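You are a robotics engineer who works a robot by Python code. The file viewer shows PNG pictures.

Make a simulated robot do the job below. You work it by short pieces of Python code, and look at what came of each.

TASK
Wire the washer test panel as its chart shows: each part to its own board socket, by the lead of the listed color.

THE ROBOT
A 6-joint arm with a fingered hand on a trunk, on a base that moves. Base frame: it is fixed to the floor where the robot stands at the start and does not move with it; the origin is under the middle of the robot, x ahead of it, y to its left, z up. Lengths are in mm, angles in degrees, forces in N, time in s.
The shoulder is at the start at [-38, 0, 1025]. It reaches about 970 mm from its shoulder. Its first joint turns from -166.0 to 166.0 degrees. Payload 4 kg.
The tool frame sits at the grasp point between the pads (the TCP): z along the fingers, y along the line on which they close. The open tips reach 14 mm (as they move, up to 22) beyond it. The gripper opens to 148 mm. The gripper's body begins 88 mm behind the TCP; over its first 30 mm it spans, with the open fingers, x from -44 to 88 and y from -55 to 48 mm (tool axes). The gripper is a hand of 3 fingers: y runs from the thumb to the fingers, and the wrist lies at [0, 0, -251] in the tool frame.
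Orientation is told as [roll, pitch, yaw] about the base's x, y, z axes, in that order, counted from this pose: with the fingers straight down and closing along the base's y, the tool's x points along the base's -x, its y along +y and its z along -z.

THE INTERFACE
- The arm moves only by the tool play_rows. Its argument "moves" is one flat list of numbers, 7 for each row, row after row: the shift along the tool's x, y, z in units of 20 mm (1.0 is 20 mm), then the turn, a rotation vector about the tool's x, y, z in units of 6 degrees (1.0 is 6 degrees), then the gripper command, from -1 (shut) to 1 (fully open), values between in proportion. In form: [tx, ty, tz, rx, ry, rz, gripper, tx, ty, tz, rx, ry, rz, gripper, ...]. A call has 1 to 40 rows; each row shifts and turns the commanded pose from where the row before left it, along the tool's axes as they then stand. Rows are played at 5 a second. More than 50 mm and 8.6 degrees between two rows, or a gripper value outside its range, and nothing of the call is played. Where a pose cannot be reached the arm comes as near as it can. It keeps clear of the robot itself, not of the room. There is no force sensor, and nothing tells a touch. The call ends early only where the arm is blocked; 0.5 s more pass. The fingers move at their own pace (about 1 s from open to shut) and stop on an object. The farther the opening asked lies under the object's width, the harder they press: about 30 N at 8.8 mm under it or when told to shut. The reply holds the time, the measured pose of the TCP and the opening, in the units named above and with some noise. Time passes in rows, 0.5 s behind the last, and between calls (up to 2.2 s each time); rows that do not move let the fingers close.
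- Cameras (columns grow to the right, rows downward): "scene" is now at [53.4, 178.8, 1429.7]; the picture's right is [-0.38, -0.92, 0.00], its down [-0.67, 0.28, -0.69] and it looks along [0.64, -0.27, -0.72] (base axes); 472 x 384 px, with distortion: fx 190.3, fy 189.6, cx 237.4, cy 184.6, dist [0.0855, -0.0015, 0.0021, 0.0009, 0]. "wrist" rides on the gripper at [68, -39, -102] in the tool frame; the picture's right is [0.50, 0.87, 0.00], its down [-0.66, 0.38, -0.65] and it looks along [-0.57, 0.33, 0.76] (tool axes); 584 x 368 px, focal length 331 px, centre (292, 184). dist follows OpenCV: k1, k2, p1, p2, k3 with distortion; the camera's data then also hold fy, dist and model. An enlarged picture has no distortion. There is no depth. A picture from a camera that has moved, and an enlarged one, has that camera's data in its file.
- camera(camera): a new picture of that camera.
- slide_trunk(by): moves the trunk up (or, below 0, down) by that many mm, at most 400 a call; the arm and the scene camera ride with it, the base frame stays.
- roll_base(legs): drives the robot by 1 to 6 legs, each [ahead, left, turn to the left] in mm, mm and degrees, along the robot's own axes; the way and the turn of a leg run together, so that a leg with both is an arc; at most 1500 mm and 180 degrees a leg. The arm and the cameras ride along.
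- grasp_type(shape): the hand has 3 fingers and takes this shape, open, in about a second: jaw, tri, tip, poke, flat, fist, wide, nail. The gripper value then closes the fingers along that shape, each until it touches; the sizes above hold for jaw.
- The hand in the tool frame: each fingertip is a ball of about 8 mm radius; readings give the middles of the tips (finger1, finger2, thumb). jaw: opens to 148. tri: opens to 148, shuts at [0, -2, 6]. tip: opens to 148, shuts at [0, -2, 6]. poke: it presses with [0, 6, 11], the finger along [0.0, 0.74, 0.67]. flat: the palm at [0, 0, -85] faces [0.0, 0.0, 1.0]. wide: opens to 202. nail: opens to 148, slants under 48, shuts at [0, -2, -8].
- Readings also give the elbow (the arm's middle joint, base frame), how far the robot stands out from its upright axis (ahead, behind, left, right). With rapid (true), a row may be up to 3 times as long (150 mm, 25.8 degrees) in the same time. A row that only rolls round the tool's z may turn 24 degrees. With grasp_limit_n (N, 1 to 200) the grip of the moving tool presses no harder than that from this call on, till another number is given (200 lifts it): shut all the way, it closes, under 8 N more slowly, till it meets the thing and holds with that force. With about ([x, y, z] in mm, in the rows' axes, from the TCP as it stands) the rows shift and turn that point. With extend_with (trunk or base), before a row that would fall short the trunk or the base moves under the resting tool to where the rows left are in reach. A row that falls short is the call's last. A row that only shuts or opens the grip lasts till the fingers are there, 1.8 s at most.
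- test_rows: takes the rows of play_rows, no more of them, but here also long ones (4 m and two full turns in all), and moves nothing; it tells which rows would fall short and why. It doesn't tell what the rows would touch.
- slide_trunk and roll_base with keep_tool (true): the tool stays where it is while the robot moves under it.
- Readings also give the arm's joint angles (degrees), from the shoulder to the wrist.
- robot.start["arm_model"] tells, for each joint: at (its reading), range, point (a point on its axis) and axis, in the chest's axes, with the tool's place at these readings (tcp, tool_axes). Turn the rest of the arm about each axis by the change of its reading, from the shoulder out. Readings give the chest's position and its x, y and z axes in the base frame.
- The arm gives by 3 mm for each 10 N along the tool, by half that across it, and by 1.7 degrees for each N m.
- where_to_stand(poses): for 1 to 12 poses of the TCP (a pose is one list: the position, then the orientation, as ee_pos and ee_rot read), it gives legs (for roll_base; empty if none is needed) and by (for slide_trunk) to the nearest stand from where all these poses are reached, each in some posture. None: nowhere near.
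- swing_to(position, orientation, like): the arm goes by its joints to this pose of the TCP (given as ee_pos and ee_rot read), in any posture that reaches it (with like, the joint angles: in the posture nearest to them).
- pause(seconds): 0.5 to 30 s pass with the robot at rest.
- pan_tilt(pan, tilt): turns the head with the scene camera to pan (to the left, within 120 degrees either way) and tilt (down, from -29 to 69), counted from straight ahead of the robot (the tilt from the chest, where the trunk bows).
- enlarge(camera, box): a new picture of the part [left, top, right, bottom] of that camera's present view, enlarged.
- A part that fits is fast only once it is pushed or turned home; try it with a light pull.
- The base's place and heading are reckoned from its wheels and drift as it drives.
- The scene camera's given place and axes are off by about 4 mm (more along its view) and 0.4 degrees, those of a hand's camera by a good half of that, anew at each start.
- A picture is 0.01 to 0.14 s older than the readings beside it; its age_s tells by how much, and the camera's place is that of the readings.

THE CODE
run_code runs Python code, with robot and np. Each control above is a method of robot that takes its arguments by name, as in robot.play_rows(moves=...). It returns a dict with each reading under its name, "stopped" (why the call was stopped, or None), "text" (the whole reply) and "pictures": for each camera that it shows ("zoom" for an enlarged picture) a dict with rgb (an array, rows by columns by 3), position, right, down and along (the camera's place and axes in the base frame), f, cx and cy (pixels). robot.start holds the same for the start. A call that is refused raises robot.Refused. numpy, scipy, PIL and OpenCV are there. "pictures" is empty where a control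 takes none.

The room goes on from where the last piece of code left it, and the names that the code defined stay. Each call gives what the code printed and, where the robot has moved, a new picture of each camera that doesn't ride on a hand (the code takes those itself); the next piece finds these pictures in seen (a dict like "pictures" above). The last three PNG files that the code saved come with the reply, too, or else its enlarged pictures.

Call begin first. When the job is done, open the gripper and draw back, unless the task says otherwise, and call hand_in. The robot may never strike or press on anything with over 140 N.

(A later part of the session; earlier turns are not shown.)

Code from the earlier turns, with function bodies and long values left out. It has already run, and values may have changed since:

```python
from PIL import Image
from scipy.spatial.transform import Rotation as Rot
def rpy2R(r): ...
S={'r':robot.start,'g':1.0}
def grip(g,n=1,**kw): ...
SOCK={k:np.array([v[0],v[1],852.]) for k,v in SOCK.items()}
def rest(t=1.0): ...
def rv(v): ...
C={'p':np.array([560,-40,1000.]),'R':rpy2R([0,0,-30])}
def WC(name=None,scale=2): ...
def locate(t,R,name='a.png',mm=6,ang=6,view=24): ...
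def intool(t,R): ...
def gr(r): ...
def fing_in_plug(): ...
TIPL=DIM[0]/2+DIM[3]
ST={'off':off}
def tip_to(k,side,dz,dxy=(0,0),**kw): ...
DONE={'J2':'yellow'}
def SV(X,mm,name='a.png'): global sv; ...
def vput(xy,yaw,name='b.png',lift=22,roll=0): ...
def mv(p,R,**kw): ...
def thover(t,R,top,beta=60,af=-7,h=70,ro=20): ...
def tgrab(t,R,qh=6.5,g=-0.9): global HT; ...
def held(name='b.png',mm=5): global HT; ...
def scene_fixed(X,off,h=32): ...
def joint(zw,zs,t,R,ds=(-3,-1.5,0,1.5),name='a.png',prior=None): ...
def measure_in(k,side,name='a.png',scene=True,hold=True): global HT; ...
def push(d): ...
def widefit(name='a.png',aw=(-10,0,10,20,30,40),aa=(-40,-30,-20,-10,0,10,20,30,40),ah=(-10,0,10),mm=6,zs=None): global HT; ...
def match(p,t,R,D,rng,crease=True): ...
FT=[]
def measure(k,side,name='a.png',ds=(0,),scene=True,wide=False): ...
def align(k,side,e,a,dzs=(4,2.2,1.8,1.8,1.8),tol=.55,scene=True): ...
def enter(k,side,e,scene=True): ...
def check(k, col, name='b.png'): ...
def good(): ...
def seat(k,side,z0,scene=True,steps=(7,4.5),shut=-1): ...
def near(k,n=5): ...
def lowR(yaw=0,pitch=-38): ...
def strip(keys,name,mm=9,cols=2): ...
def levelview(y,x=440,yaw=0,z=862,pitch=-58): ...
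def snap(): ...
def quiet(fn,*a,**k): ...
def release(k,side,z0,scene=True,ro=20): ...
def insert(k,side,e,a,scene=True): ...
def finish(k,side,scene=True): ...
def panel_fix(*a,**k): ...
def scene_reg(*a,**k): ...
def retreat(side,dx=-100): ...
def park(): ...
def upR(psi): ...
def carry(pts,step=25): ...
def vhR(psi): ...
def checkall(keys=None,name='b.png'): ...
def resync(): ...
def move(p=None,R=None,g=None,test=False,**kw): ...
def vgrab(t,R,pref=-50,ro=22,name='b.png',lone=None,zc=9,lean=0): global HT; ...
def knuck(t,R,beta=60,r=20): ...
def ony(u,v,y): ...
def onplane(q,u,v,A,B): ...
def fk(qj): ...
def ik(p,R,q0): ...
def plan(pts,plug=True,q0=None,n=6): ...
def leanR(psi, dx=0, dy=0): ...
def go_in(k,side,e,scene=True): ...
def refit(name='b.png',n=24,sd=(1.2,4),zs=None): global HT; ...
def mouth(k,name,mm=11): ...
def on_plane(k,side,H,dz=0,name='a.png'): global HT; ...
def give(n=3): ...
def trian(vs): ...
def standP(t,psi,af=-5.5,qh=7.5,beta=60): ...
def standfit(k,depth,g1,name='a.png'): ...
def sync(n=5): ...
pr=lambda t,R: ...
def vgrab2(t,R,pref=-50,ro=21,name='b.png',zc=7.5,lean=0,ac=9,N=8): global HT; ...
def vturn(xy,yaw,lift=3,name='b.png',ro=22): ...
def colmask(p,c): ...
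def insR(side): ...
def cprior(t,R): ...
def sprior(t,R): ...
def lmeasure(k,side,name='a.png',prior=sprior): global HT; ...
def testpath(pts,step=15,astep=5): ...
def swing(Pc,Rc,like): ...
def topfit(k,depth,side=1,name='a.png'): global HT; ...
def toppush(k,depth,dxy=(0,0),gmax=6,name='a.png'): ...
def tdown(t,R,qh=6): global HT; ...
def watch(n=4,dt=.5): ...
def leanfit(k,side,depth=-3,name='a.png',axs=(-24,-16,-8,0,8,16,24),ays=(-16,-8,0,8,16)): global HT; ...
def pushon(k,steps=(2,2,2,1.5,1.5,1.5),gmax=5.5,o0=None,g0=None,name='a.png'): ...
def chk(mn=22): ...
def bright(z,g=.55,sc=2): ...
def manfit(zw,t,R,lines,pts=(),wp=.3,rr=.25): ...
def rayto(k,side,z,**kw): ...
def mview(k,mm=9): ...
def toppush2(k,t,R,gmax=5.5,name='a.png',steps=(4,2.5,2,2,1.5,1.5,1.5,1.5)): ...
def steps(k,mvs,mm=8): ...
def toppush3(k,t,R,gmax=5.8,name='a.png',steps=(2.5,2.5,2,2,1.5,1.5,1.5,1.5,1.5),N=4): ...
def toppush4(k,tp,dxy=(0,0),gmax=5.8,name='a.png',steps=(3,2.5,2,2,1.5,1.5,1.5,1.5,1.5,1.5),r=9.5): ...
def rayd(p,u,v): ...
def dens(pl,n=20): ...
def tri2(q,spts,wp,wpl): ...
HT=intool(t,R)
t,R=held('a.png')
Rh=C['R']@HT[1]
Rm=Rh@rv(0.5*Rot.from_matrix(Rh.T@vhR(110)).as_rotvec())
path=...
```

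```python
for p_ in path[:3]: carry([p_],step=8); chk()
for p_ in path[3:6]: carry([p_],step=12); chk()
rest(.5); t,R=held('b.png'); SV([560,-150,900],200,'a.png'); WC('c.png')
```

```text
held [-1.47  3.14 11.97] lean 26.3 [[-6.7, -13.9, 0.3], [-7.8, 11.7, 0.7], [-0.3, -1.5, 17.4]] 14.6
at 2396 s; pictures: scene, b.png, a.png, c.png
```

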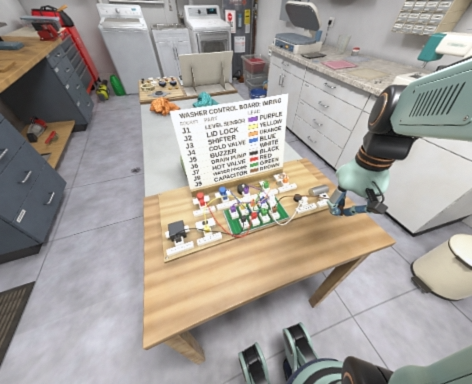

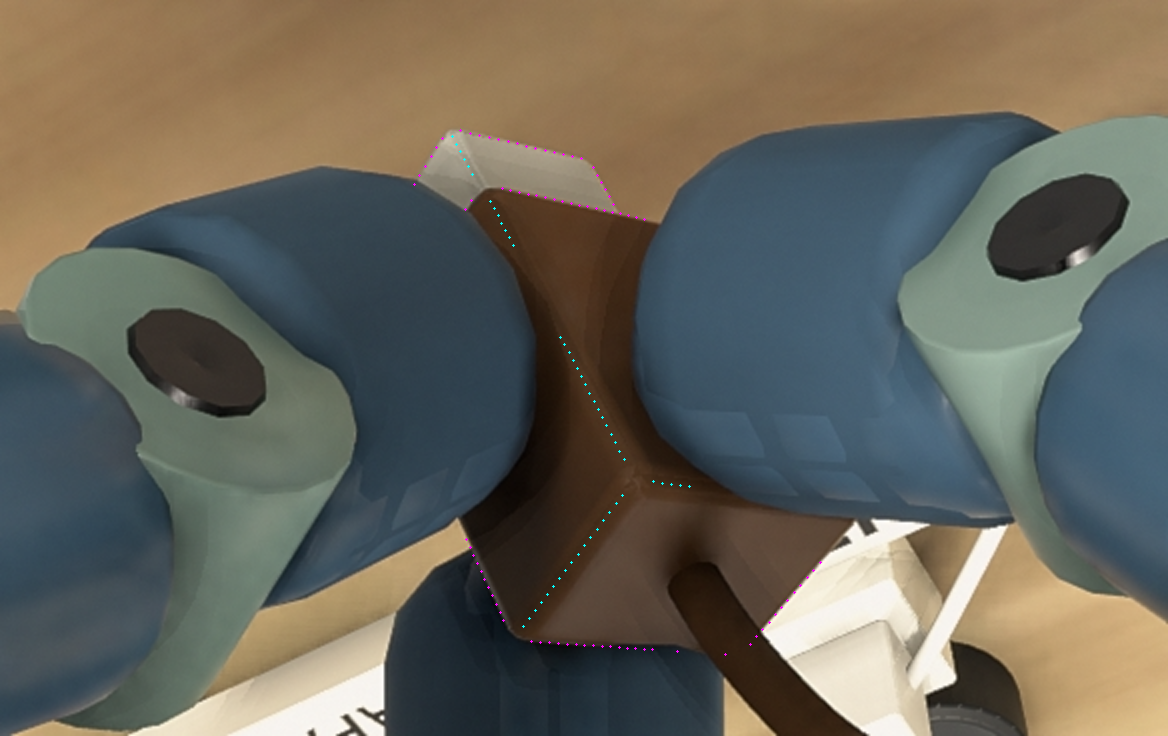

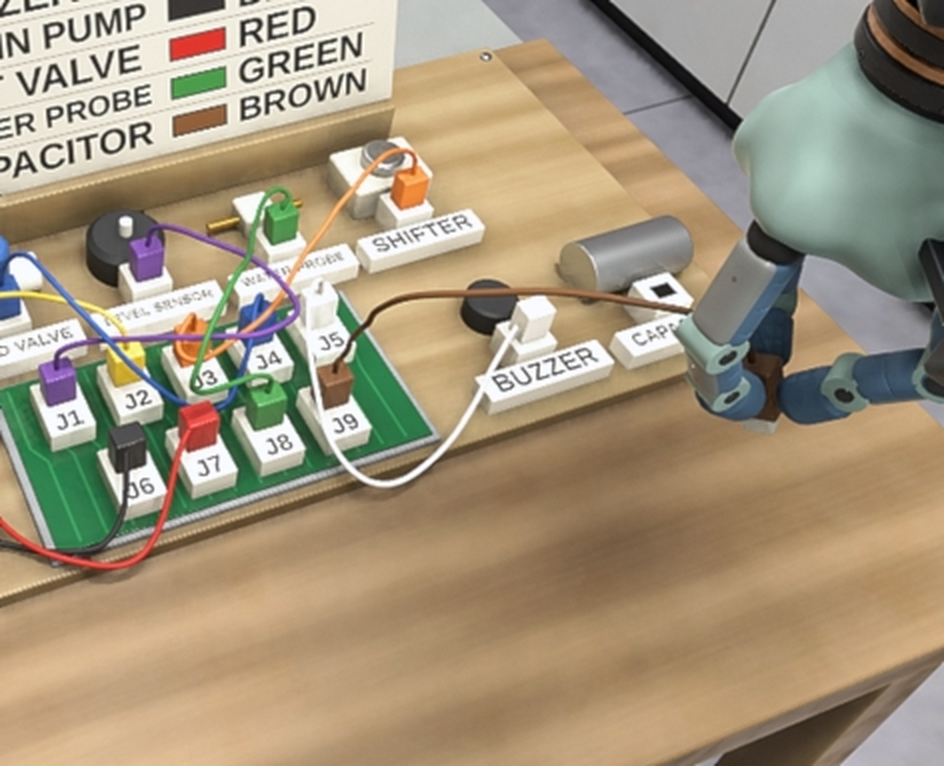

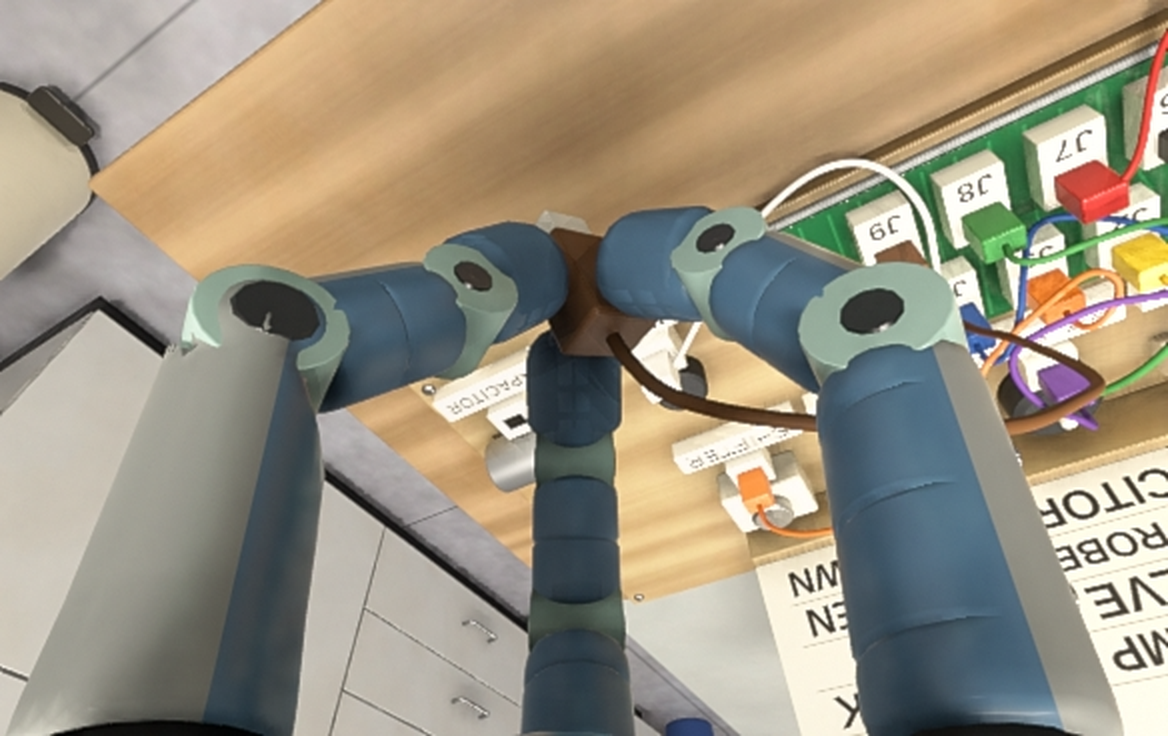

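```python
for p_ in path[6:8]: carry([p_],step=12); chk()
k,side='cap',-1; FT.clear(); ST['off']=np.zeros(3)
print(tip_to(k,side,30,test=True))
tip_to(k,side,30,step=8); chk(); rest(.5)
t,R=held('b.png'); SV([615,-230,880],150,'a.png'); WC('c.png')
```

```text
every row is in reach
fingertips at the last pose, as now bent (base frame): [[603.0, -320.0, 912.0], [628.0, -320.0, 913.0], [615.0, -337.0, 906.0]]
held [-1.2   3.18 12.11] lean 26.0 [[-6.9, -13.6, 0.3], [-7.9, 12.0, 0.9], [-0.5, -1.4, 17.4]] 14.1
at 2404 s; pictures: scene, b.png, a.png, c.png
```

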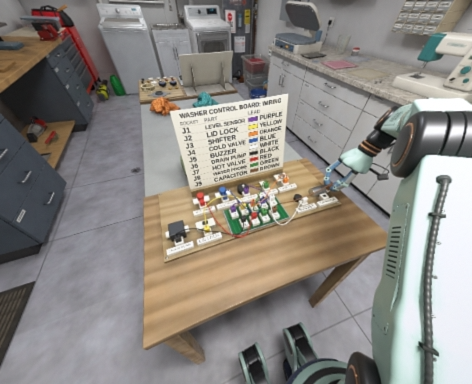

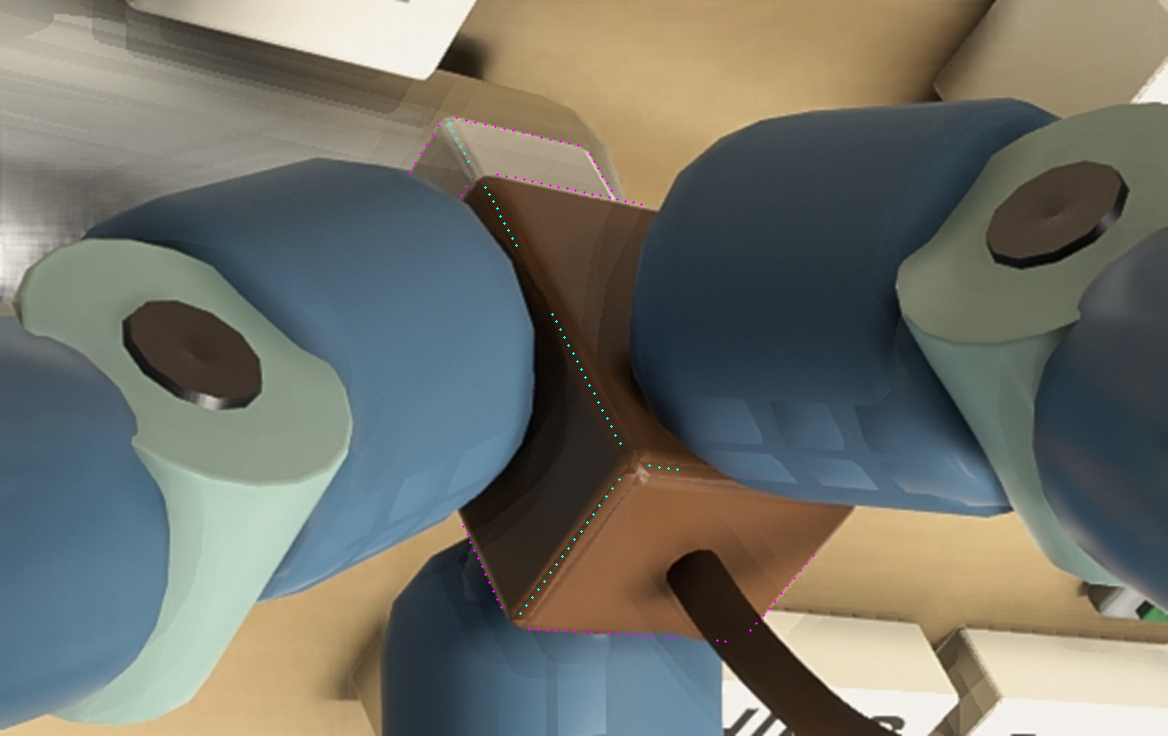

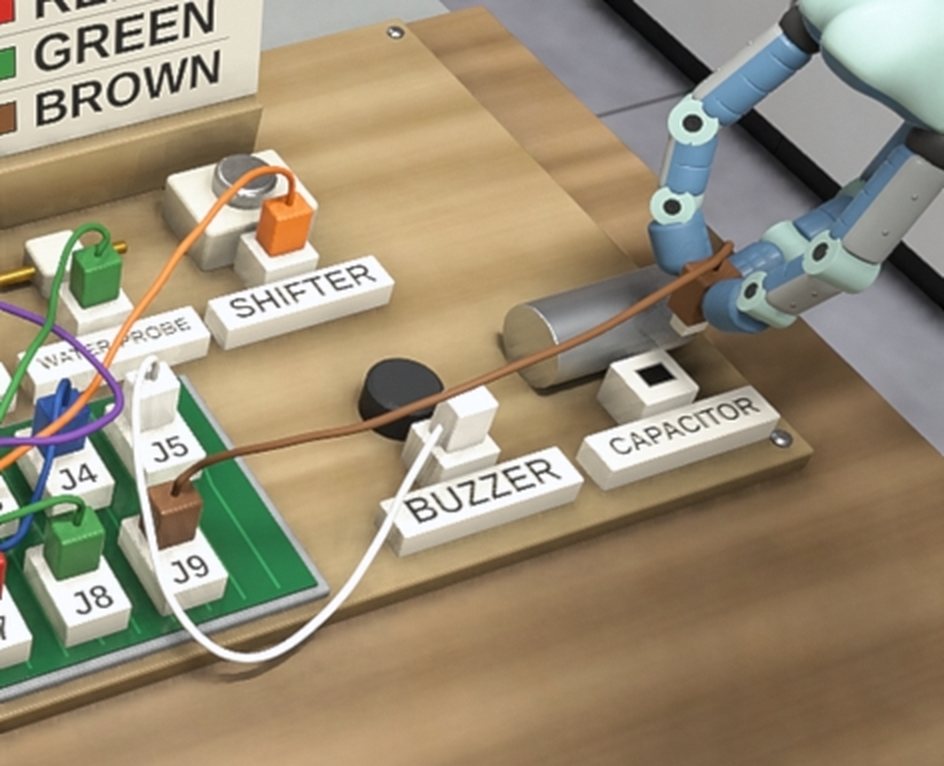

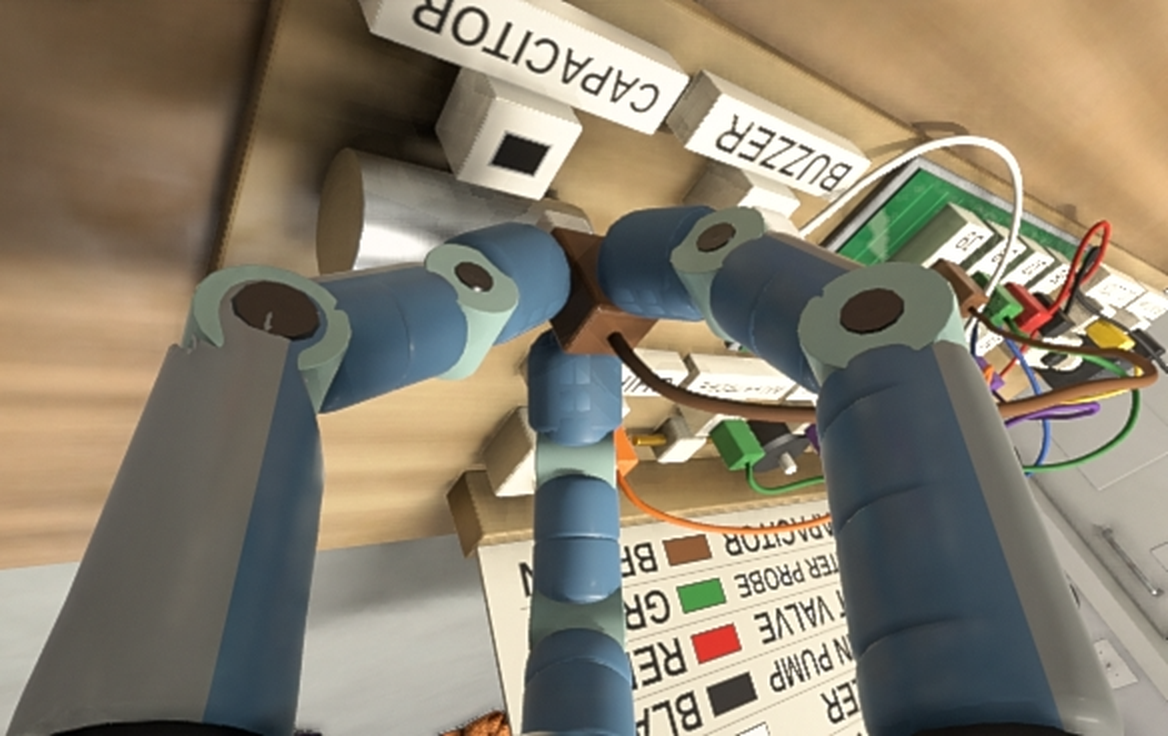

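```python
tip_to(k,side,9,step=6); chk(); rest(.5)
e,a=quiet(measure,k,side,'a.png',wide=True)
z,b=mview(k,14); Image.fromarray(b).save('b.png')
```

```text
off [0.9 1.3 1.2] {'cap': 33} TIP [-1.39 -2.04  8.69] TILT [ 1.08 -1.39 -0.99] fingers [[-6.3, -12.4, -0.8], [-6.7, 13.2, -0.6], [0.1, -0.1, 16.3]] w 14.1
   q (0.47, 63, [31, 32])
at 2405 s; pictures: scene, a.png, b.png
```

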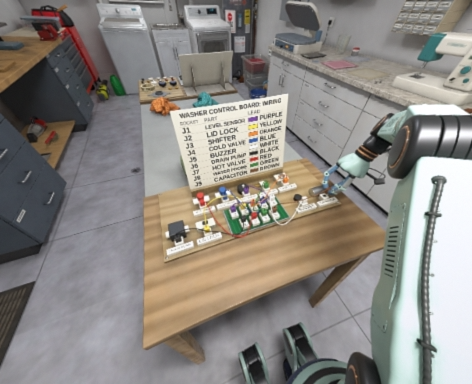

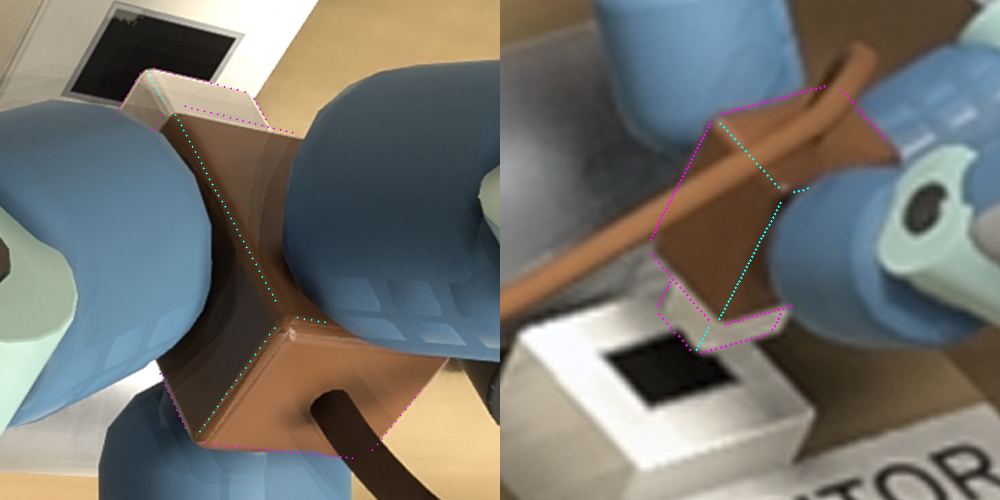

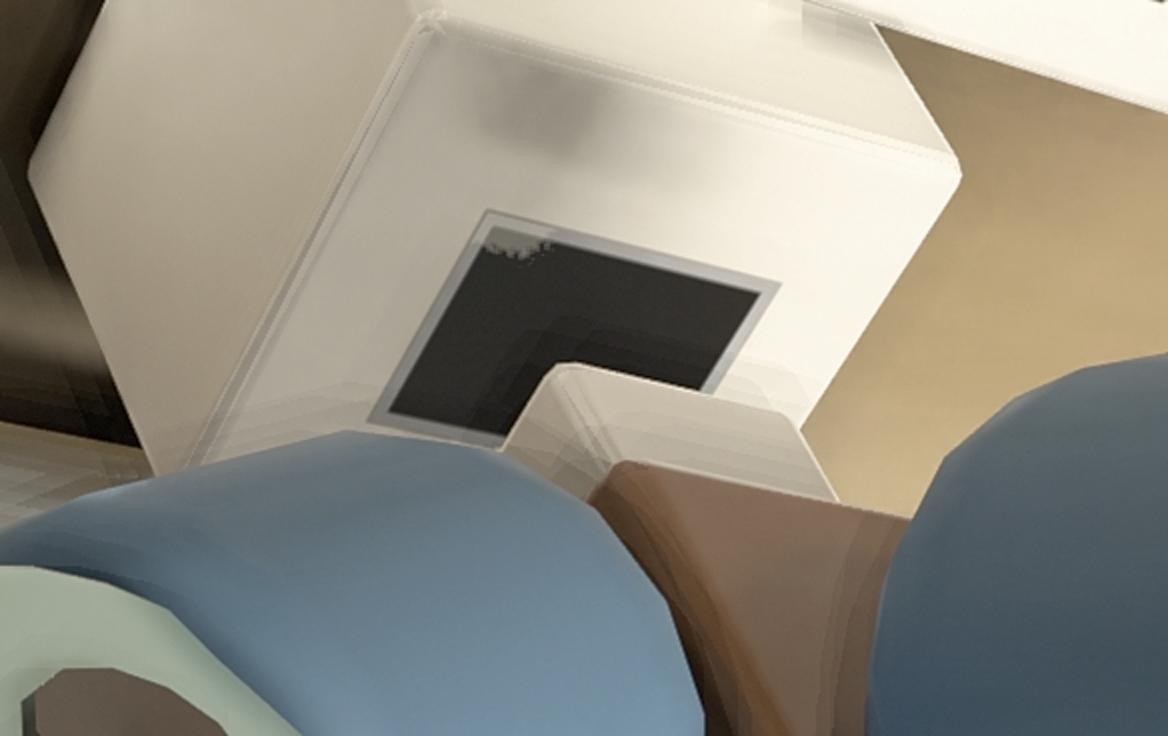

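```python
move(C['p']+[1.3,1.9,-4.3],n=3); rest(.5)
e,a=quiet(measure,k,side,'b.png')
ST['g0']=give(3); print(ST['g0'])
steps(k,[(0,0,-1.0),(0,0,-1.0)])
```

```text
off [1.1 1.1 1.3] {'cap': 29} TIP [-0.3   0.42  4.24] TILT [ 1.68 -1.34 -0.92] fingers [[-6.3, -12.4, -0.7], [-6.7, 13.2, -0.5], [0.6, -0.2, 14.9]] w 13.5
   q (0.52, 69, [31, 38])
[-1.5 -1.9 -0.8]
(0, 0, -1.0) give [ 0.7 -0.1  0.3] [[12.2, 5.9, 5.4], [-13.4, 5.9, 5.0], [0.2, -11.4, 4.7]]
(0, 0, -1.0) give [ 0.8 -0.1  1.3] [[12.2, 5.9, 5.4], [-13.4, 5.9, 5.0], [0.4, -11.8, 3.6]]
at 2412 s; pictures: scene, b.png, a.png
```

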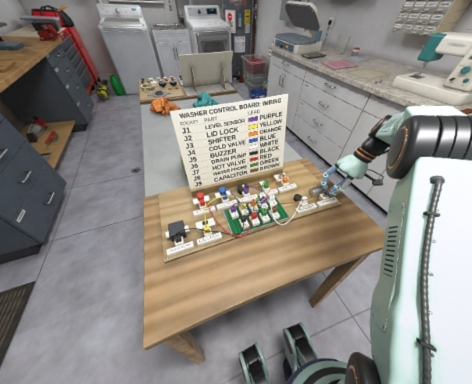

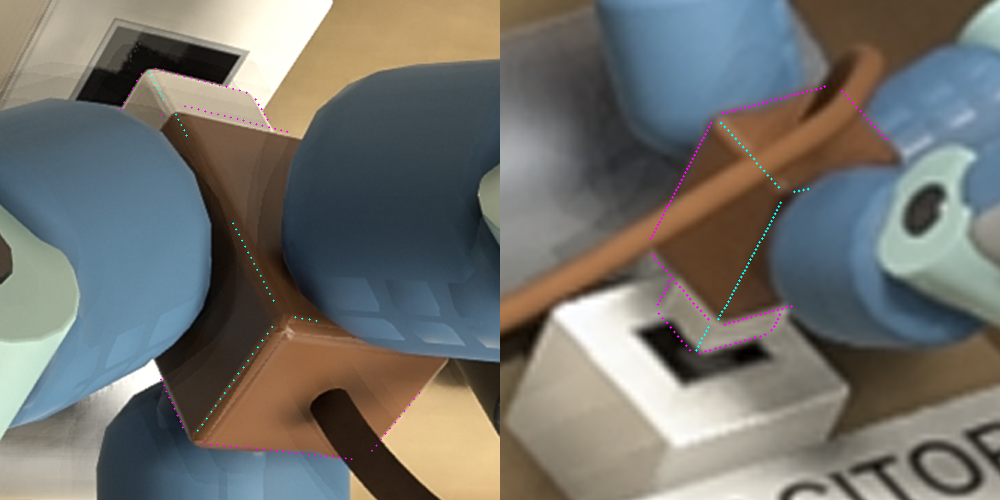

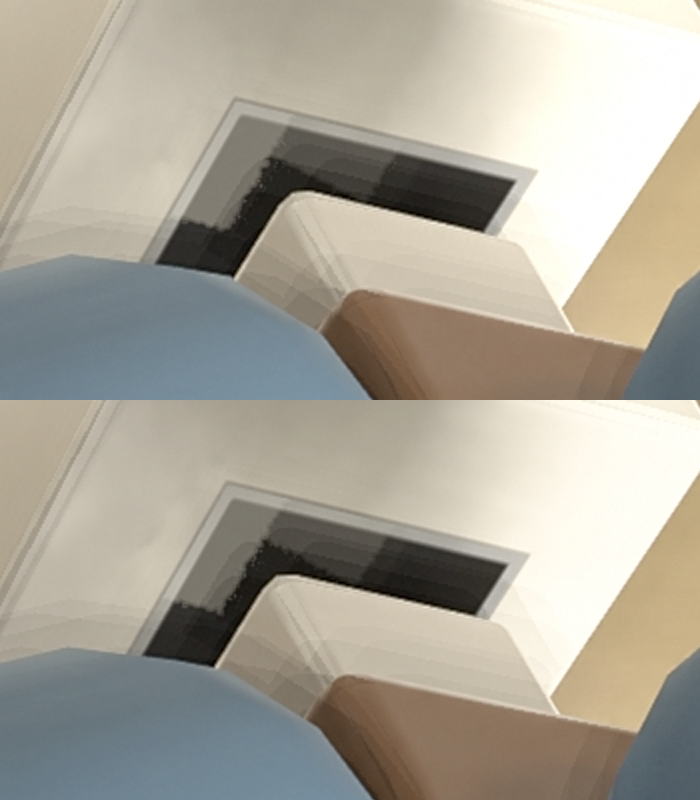

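```python
steps(k,[(0.2,-0.3,-1.2),(0,0,-1.1),(0,0,-1.0)])
```

```text
(0.2, -0.3, -1.2) give [-0.6  1.3 -0.1] [[12.5, 4.9, 4.3], [-13.6, 4.8, 5.7], [0.4, -11.1, 4.0]]
(0, 0, -1.1) give [1.7 0.  0.2] [[12.5, 4.9, 4.3], [-13.4, 5.4, 4.9], [-0.5, -10.7, 3.3]]
(0, 0, -1.0) give [1.2 0.8 0.8] [[11.8, 5.6, 5.4], [-13.4, 5.4, 4.9], [1.0, -11.6, 3.3]]
at 2418 s; pictures: scene, a.png
```

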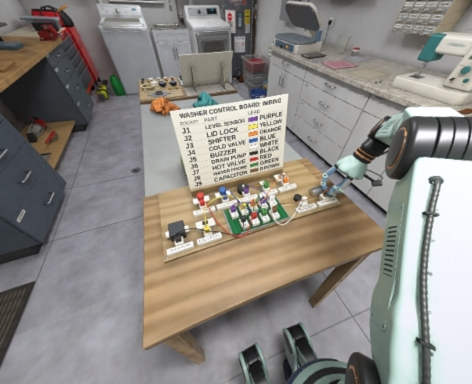

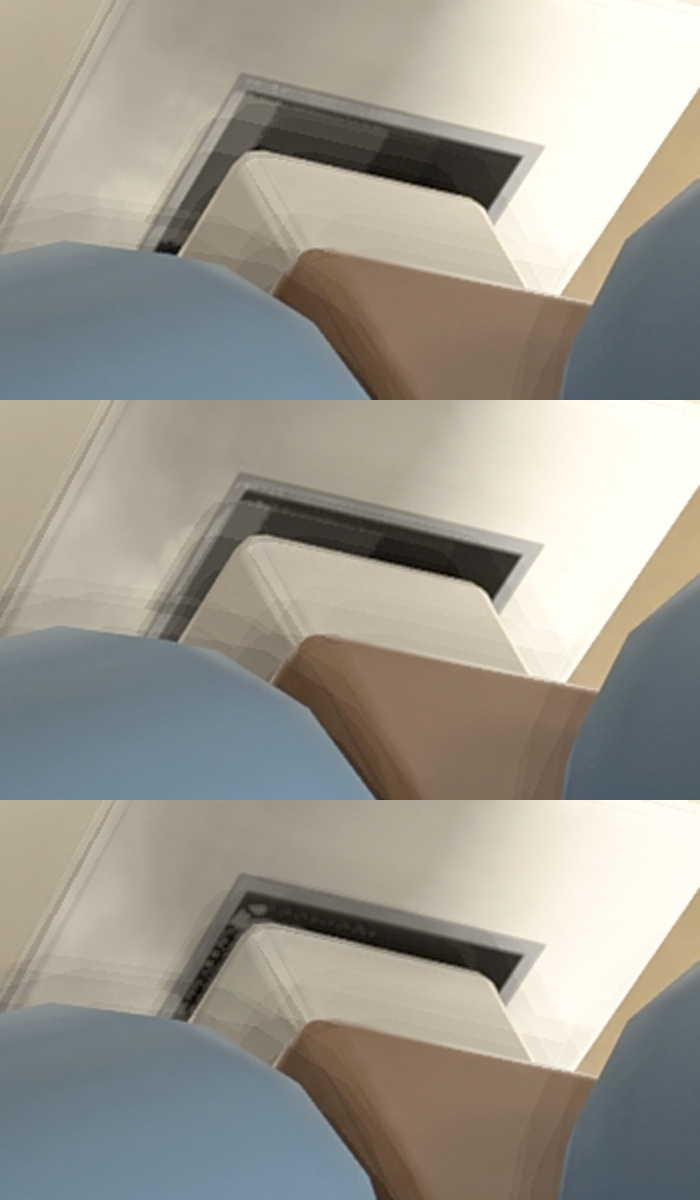

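```python
steps(k,[(-0.3,0.3,-0.9),(0,0,-1.1)])
```

```text
(-0.3, 0.3, -0.9) give [ 0.4  0.5 -0.1] [[11.8, 5.6, 5.4], [-13.4, 5.4, 4.9], [1.0, -11.6, 3.3]]
(0, 0, -1.1) give [0.3 0.5 0.5] [[12.4, 4.6, 5.5], [-13.3, 5.1, 5.7], [-0.3, -11.1, 3.7]]
at 2421 s; pictures: scene, a.png
```

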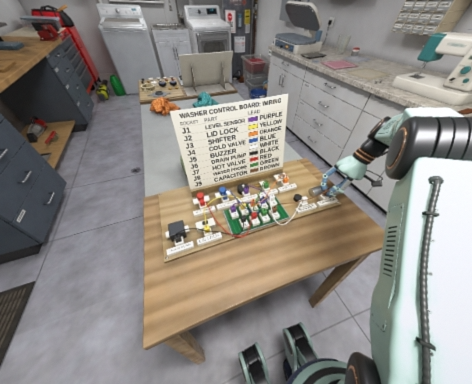

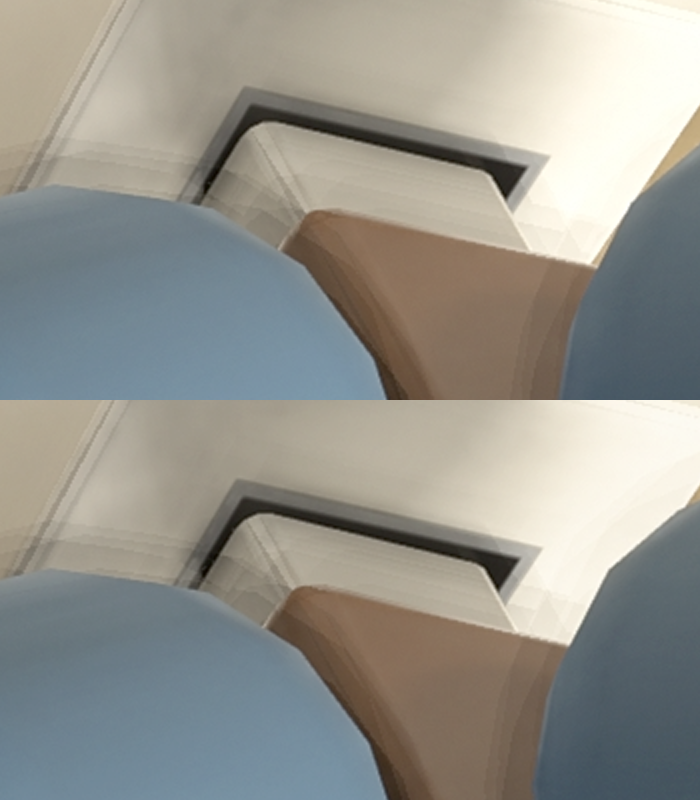

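```python
steps(k,[(0,0.3,-1.8)])
grip(-0.91,grasp_limit_n=10); rest(.5)
steps(k,[(0,0.6,-1.5),(0,0.6,-1.5),(0,0.5,-1.2)])
e,a=quiet(measure,k,side,'b.png')
```

```text
(0, 0.3, -1.8) give [ 0.  -0.3  0.7] [[12.8, 5.3, 5.0], [-12.9, 6.0, 5.5], [0.7, -10.1, 3.4]]
(0, 0.6, -1.5) give [ 0.4 -0.7  2.2] [[12.8, 5.3, 5.0], [-12.1, 7.3, 4.9], [-0.1, -8.4, 3.5]]
(0, 0.6, -1.5) give [ 0.4 -0.7  2.1] [[12.8, 5.3, 5.0], [-12.1, 7.3, 4.9], [-0.1, -8.4, 3.5]]
(0, 0.5, -1.2) give [ 1.3 -1.   2.9] [[12.4, 7.4, 5.3], [-12.6, 7.3, 4.3], [-0.1, -8.4, 3.5]]
  off [1.1 1.1 1.3] {} TIP [ 0.61  0.79 -7.11] TILT [-2.9  -3.86 -0.73] fingers [[-5.8, -12.5, -1.5], [-5.6, 12.5, -0.9], [0.8, -0.3, 13.2]] w 15.0
   q (0.55, 53, [33, 20])
at 2429 s; pictures: scene, a.png, b.png
```

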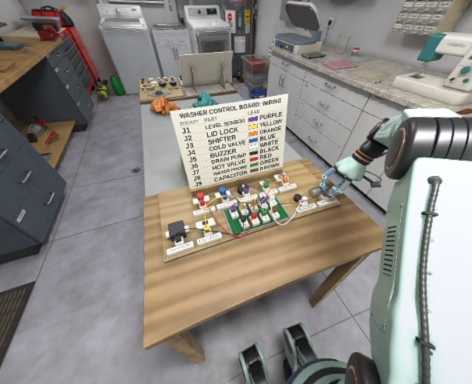

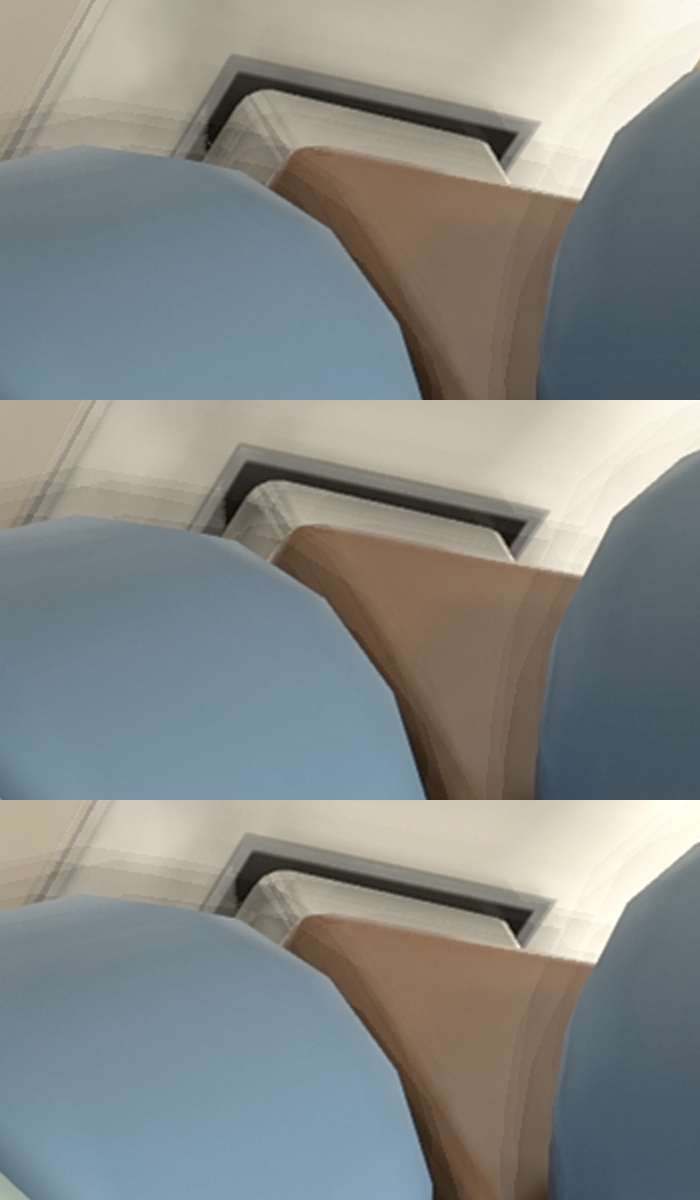

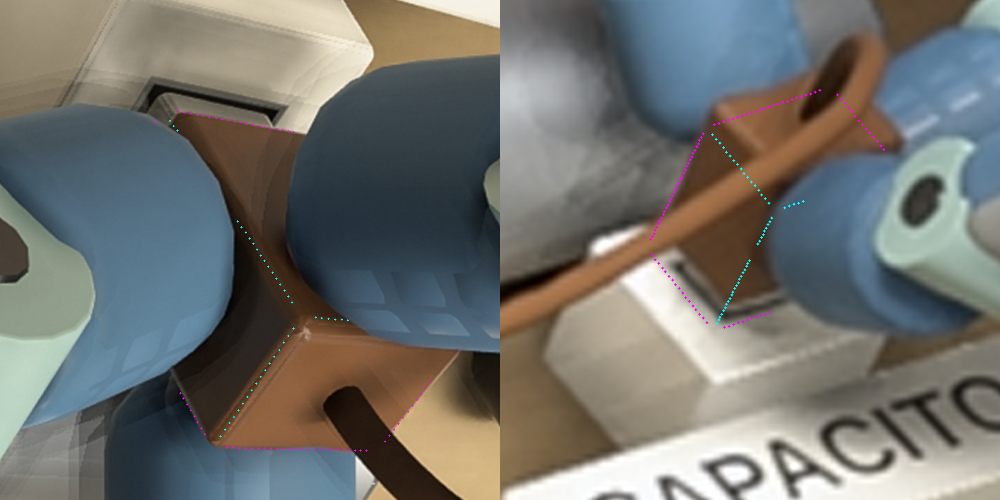

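```python
move(C['p']+[0,-1,2.6],n=2); rest(.5)
grip(gr(17),grasp_limit_n=200); grip(gr(20)); rest(.5); print(S['r']['fingertips'])
f=np.array(S['r']['fingertips']); assert np.linalg.norm(f[:,:2],axis=1).min()>17
move(C['p']+[0,0,13],n=3,g=gr(21)); move(C['p']+[0,0,12],n=2)
Rv=rpy2R([0,0,0]); X=SOCK[k]+ST['off']; top=X[2]+33.15-4.7
mv([X[0],X[1],top+26],Rv,step=6,astep=4); rest(.5)
ST['off']=panel_fix(near(k,7),ST['off'],ref=k)
t,R=leanfit(k,-1,depth=-4.7,axs=(-8,0,8,16),ays=(-8,0,8)); SV([615,-300,870],70,'b.png')
```

```text
[[16.0, 9.1, 4.8], [-16.8, 9.3, 5.8], [-0.2, -20.1, 6.1]]
  off [1.1 1.1 1.3] {} tip [ 0.74  1.   -9.43] tilt [-6.19  3.57 -2.1 ] (0.85, 61, [61]) centre [ 2.1   3.25 11.51]
at 2436 s; pictures: scene, a.png, b.png
```

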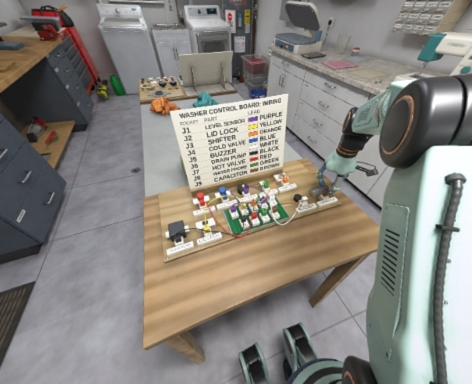

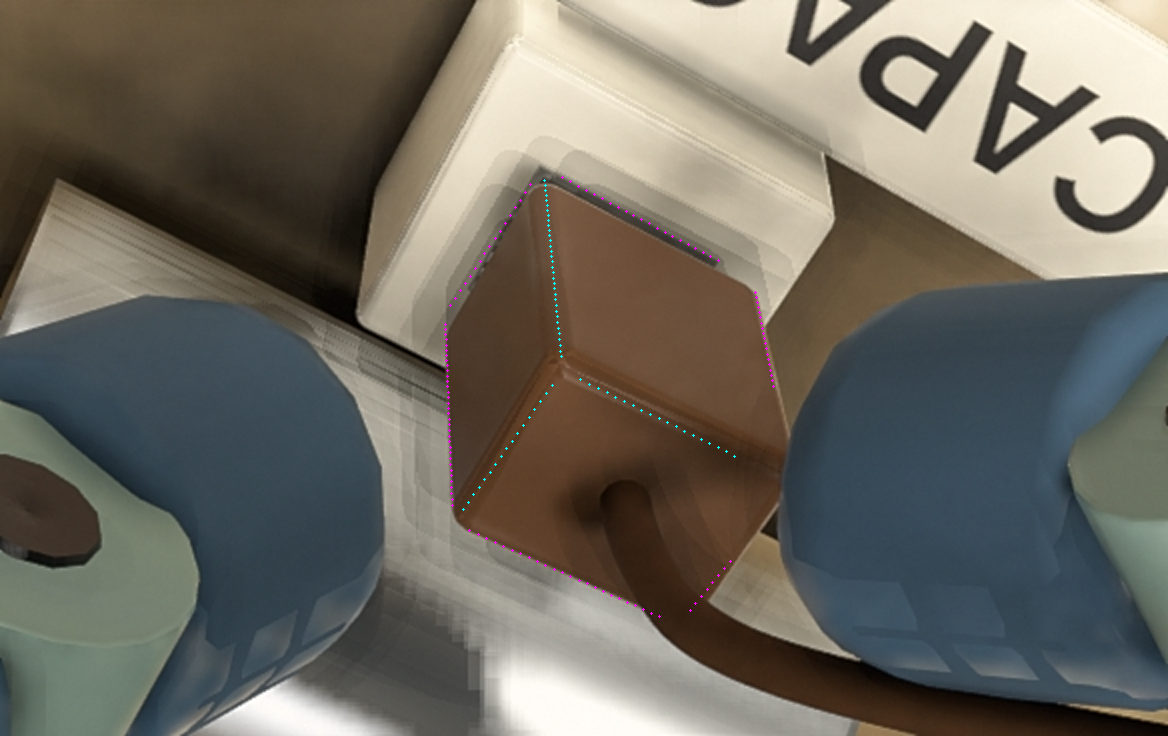

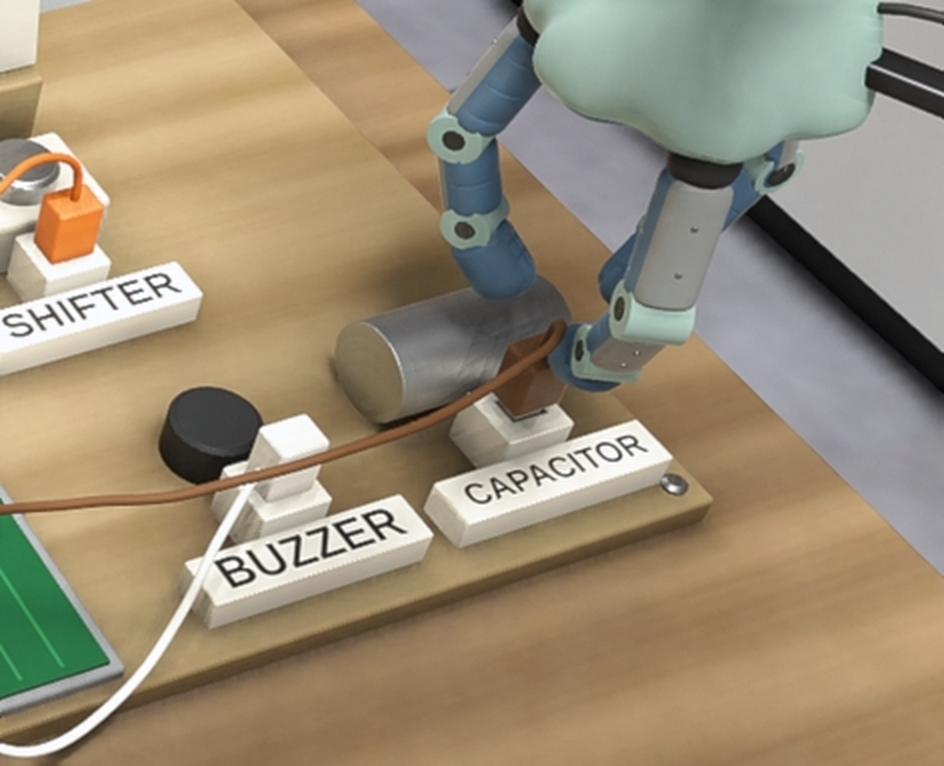

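```python
X=SOCK[k]+ST['off']
toppush4(k,X+[-0.3,3.0,29.2],dxy=(-.4,-2.2),r=10.2,name='b.png')
t,R=leanfit(k,-1,depth=-9.3,axs=(-4,0,4),ays=(-4,0,4))
```

```text
[[9.4, 4.8, 5.5], [-9.3, 4.7, 6.4], [-0.3, -11.4, 6.4]]
cmd 898.4 give [-1.2  0.  -0.8] depth~-5.7 [[9.4, 4.8, 5.5], [-9.3, 4.7, 6.4], [-0.3, -11.4, 6.4]]
cmd 895.9 give [-1.  -1.1  1.9] depth~-5.5 [[9.4, 4.8, 5.5], [-9.3, 4.7, 6.4], [-0.3, -11.4, 6.4]]
cmd 893.9 give [ 0.2 -1.8  2.4] depth~-7.0 [[8.1, 5.2, 7.0], [-8.3, 5.4, 6.2], [-0.3, -11.4, 6.4]]
cmd 891.9 give [-0.5  0.5  2.1] depth~-9.3 [[8.1, 5.2, 7.0], [-7.8, 5.0, 6.4], [-0.3, -11.4, 6.4]]
cmd 890.4 give [-1.6  0.3  1.5] depth~-11.4 [[8.8, 5.5, 6.3], [-10.4, 4.8, 6.1], [-0.3, -11.4, 6.4]]
cmd 888.9 give [-0.5  0.1  1.5] depth~-12.9 [[10.7, 4.6, 5.9], [-9.3, 5.0, 6.0], [-0.3, -11.4, 6.4]]
cmd 887.4 give [-1.1 -0.6  4.1] depth~-11.8 [[10.1, 4.4, 7.2], [-8.1, 4.3, 5.9], [-0.3, -11.4, 6.4]]
cmd 885.9 give [-1.3 -1.8  5.5] depth~-11.9 [[9.9, 4.4, 6.2], [-8.0, 4.2, 4.8], [-0.3, -11.4, 6.4]]
cmd 884.4 give [-1.2 -1.7  7. ] depth~-11.9 [[9.9, 4.4, 6.2], [-8.1, 3.8, 5.5], [-0.3, -11.4, 6.4]]
[[17.9, 10.2, 4.3], [-18.5, 10.7, 5.9], [-0.2, -20.5, 5.6]]
tip [  0.5    1.41 -11.06] tilt [-0.86  2.89 -0.23] (0.88, 43, [43]) centre [ 1.57  1.73 10.01]
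at 2461 s; pictures: scene, b.png, a.png
```

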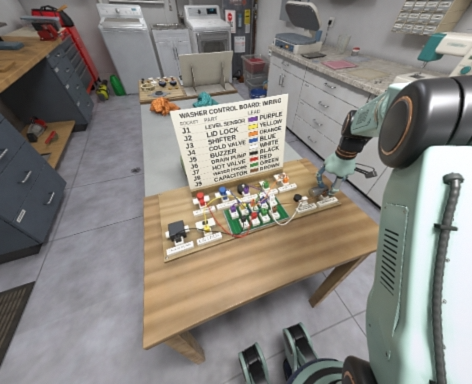

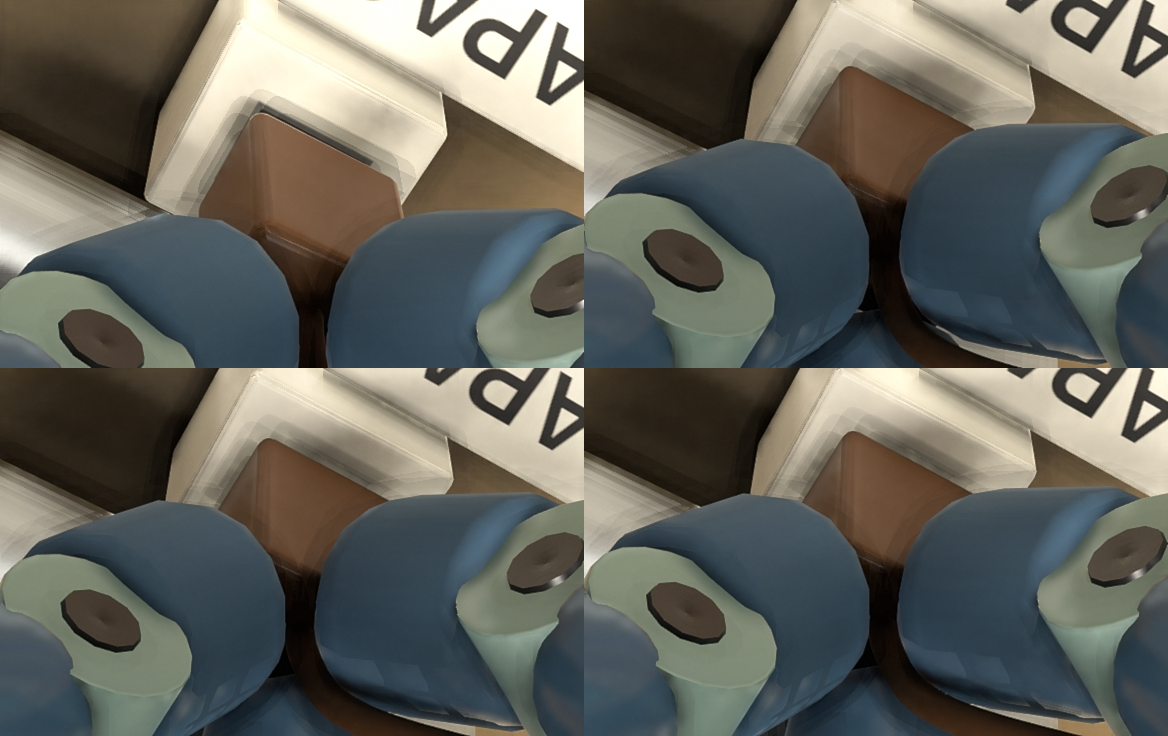

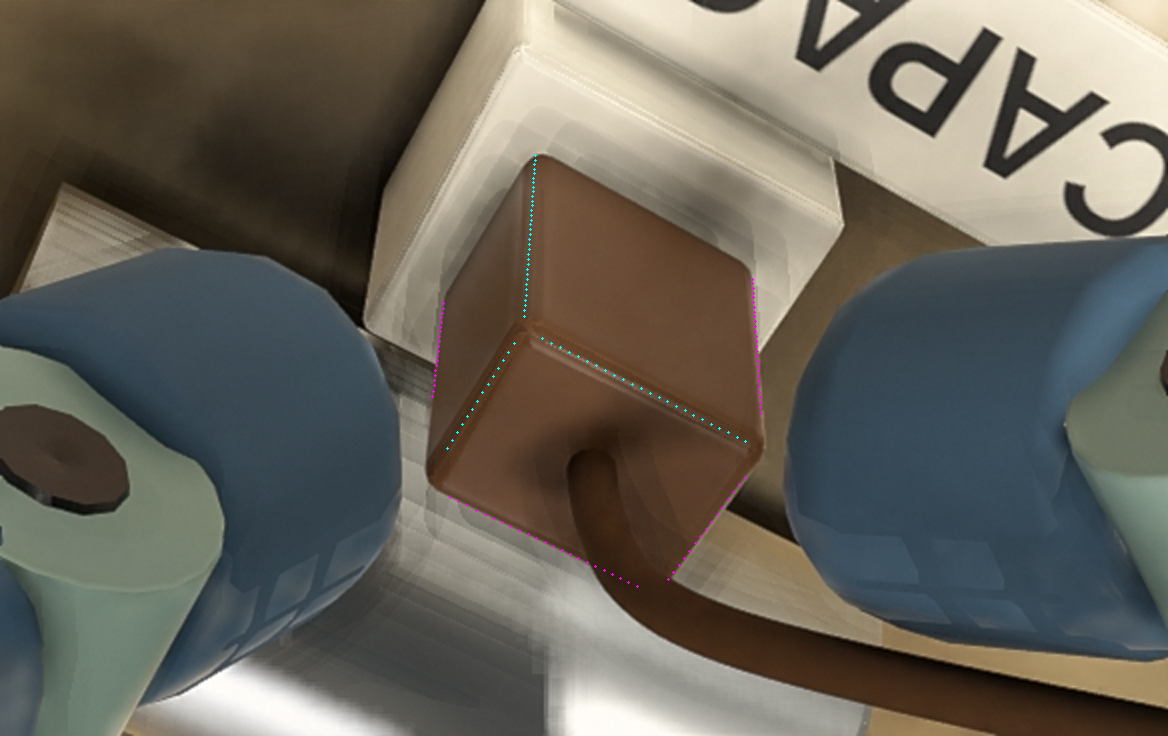

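```python
DONE['cap']='brown'
move(C['p']+[0,0,60],step=12); mv([540,-300,1020],rpy2R([0,0,-15]),step=25); mv([440,-330,1060],[0,0,-30]); rest(1)
keys=['J1','level','J2','lid','J3','shift','J4','cold','J5','buzz','J6','drain','J7','hot','J8','probe','J9','cap']
checkall(keys[:12],'b.png'); checkall(keys[12:],'c.png')
SV([680,-20,850],300,'a.png')
```

```text
J1 depth [ 0.04  0.   -9.32] [-0.66 -0.2  -0.15] (0.64, 56, [56])
level depth [ 0.01 -0.02 -9.13] [ 0.11 -0.18 -0.13] (0.86, 76, [76])
J2 depth [ 0.02  0.   -9.23] [-0.23 -0.07 -0.04] (0.61, 54, [54])
lid depth [ 0.02 -0.04 -8.84] [-0.61 -0.1  -0.34] (0.68, 60, [60])
J3 depth [ 0.01 -0.02 -9.25] [-0.14 -0.12 -0.02] (0.48, 42, [42])
shift depth [ 0.01  0.01 -9.99] [-0.11  0.11 -0.01] (0.75, 48, [48])
J4 depth [ 0.   -0.02 -8.95] [ 0.17 -0.23  0.09] (0.41, 36, [36])
cold depth [ 0.02  0.02 -9.23] [-0.34 -0.13  0.03] (0.55, 48, [48])
J5 depth [  0.02   0.02 -10.31] [-0.79  0.55 -0.04] (0.69, 44, [44])
buzz depth [ 0.01  0.01 -9.69] [-0.05  0.07  0.02] (0.75, 48, [48])
J6 depth [ 0.03  0.03 -8.38] [-0.34  0.01 -0.09] (0.77, 68, [68])
drain depth [ 0.02 -0.01 -8.89] [0.81 0.02 0.25] (0.68, 60, [60])
J7 depth [ 0.03 -0.02 -8.89] [ 0.1  -0.47 -0.06] (0.91, 80, [80])
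hot depth [ 0.03 -0.02 -9.26] [-0.36 -0.28 -0.44] (0.89, 78, [78])
J8 depth [ 0.04 -0.02 -9.11] [-0.51 -0.21 -0.09] (0.86, 76, [76])
probe depth [ 0.04  0.01 -9.18] [-0.88  0.21  0.01] (0.64, 56, [56])
J9 depth [ 0.05  0.01 -9.38] [-0.43 -0.09 -0.01] (0.68, 60, [60])
cap depth [ 0.05  0.01 -8.89] [-0.39  0.2   0.13] (0.86, 76, [76])
at 2466 s; pictures: scene, b.png, c.png, a.png
```

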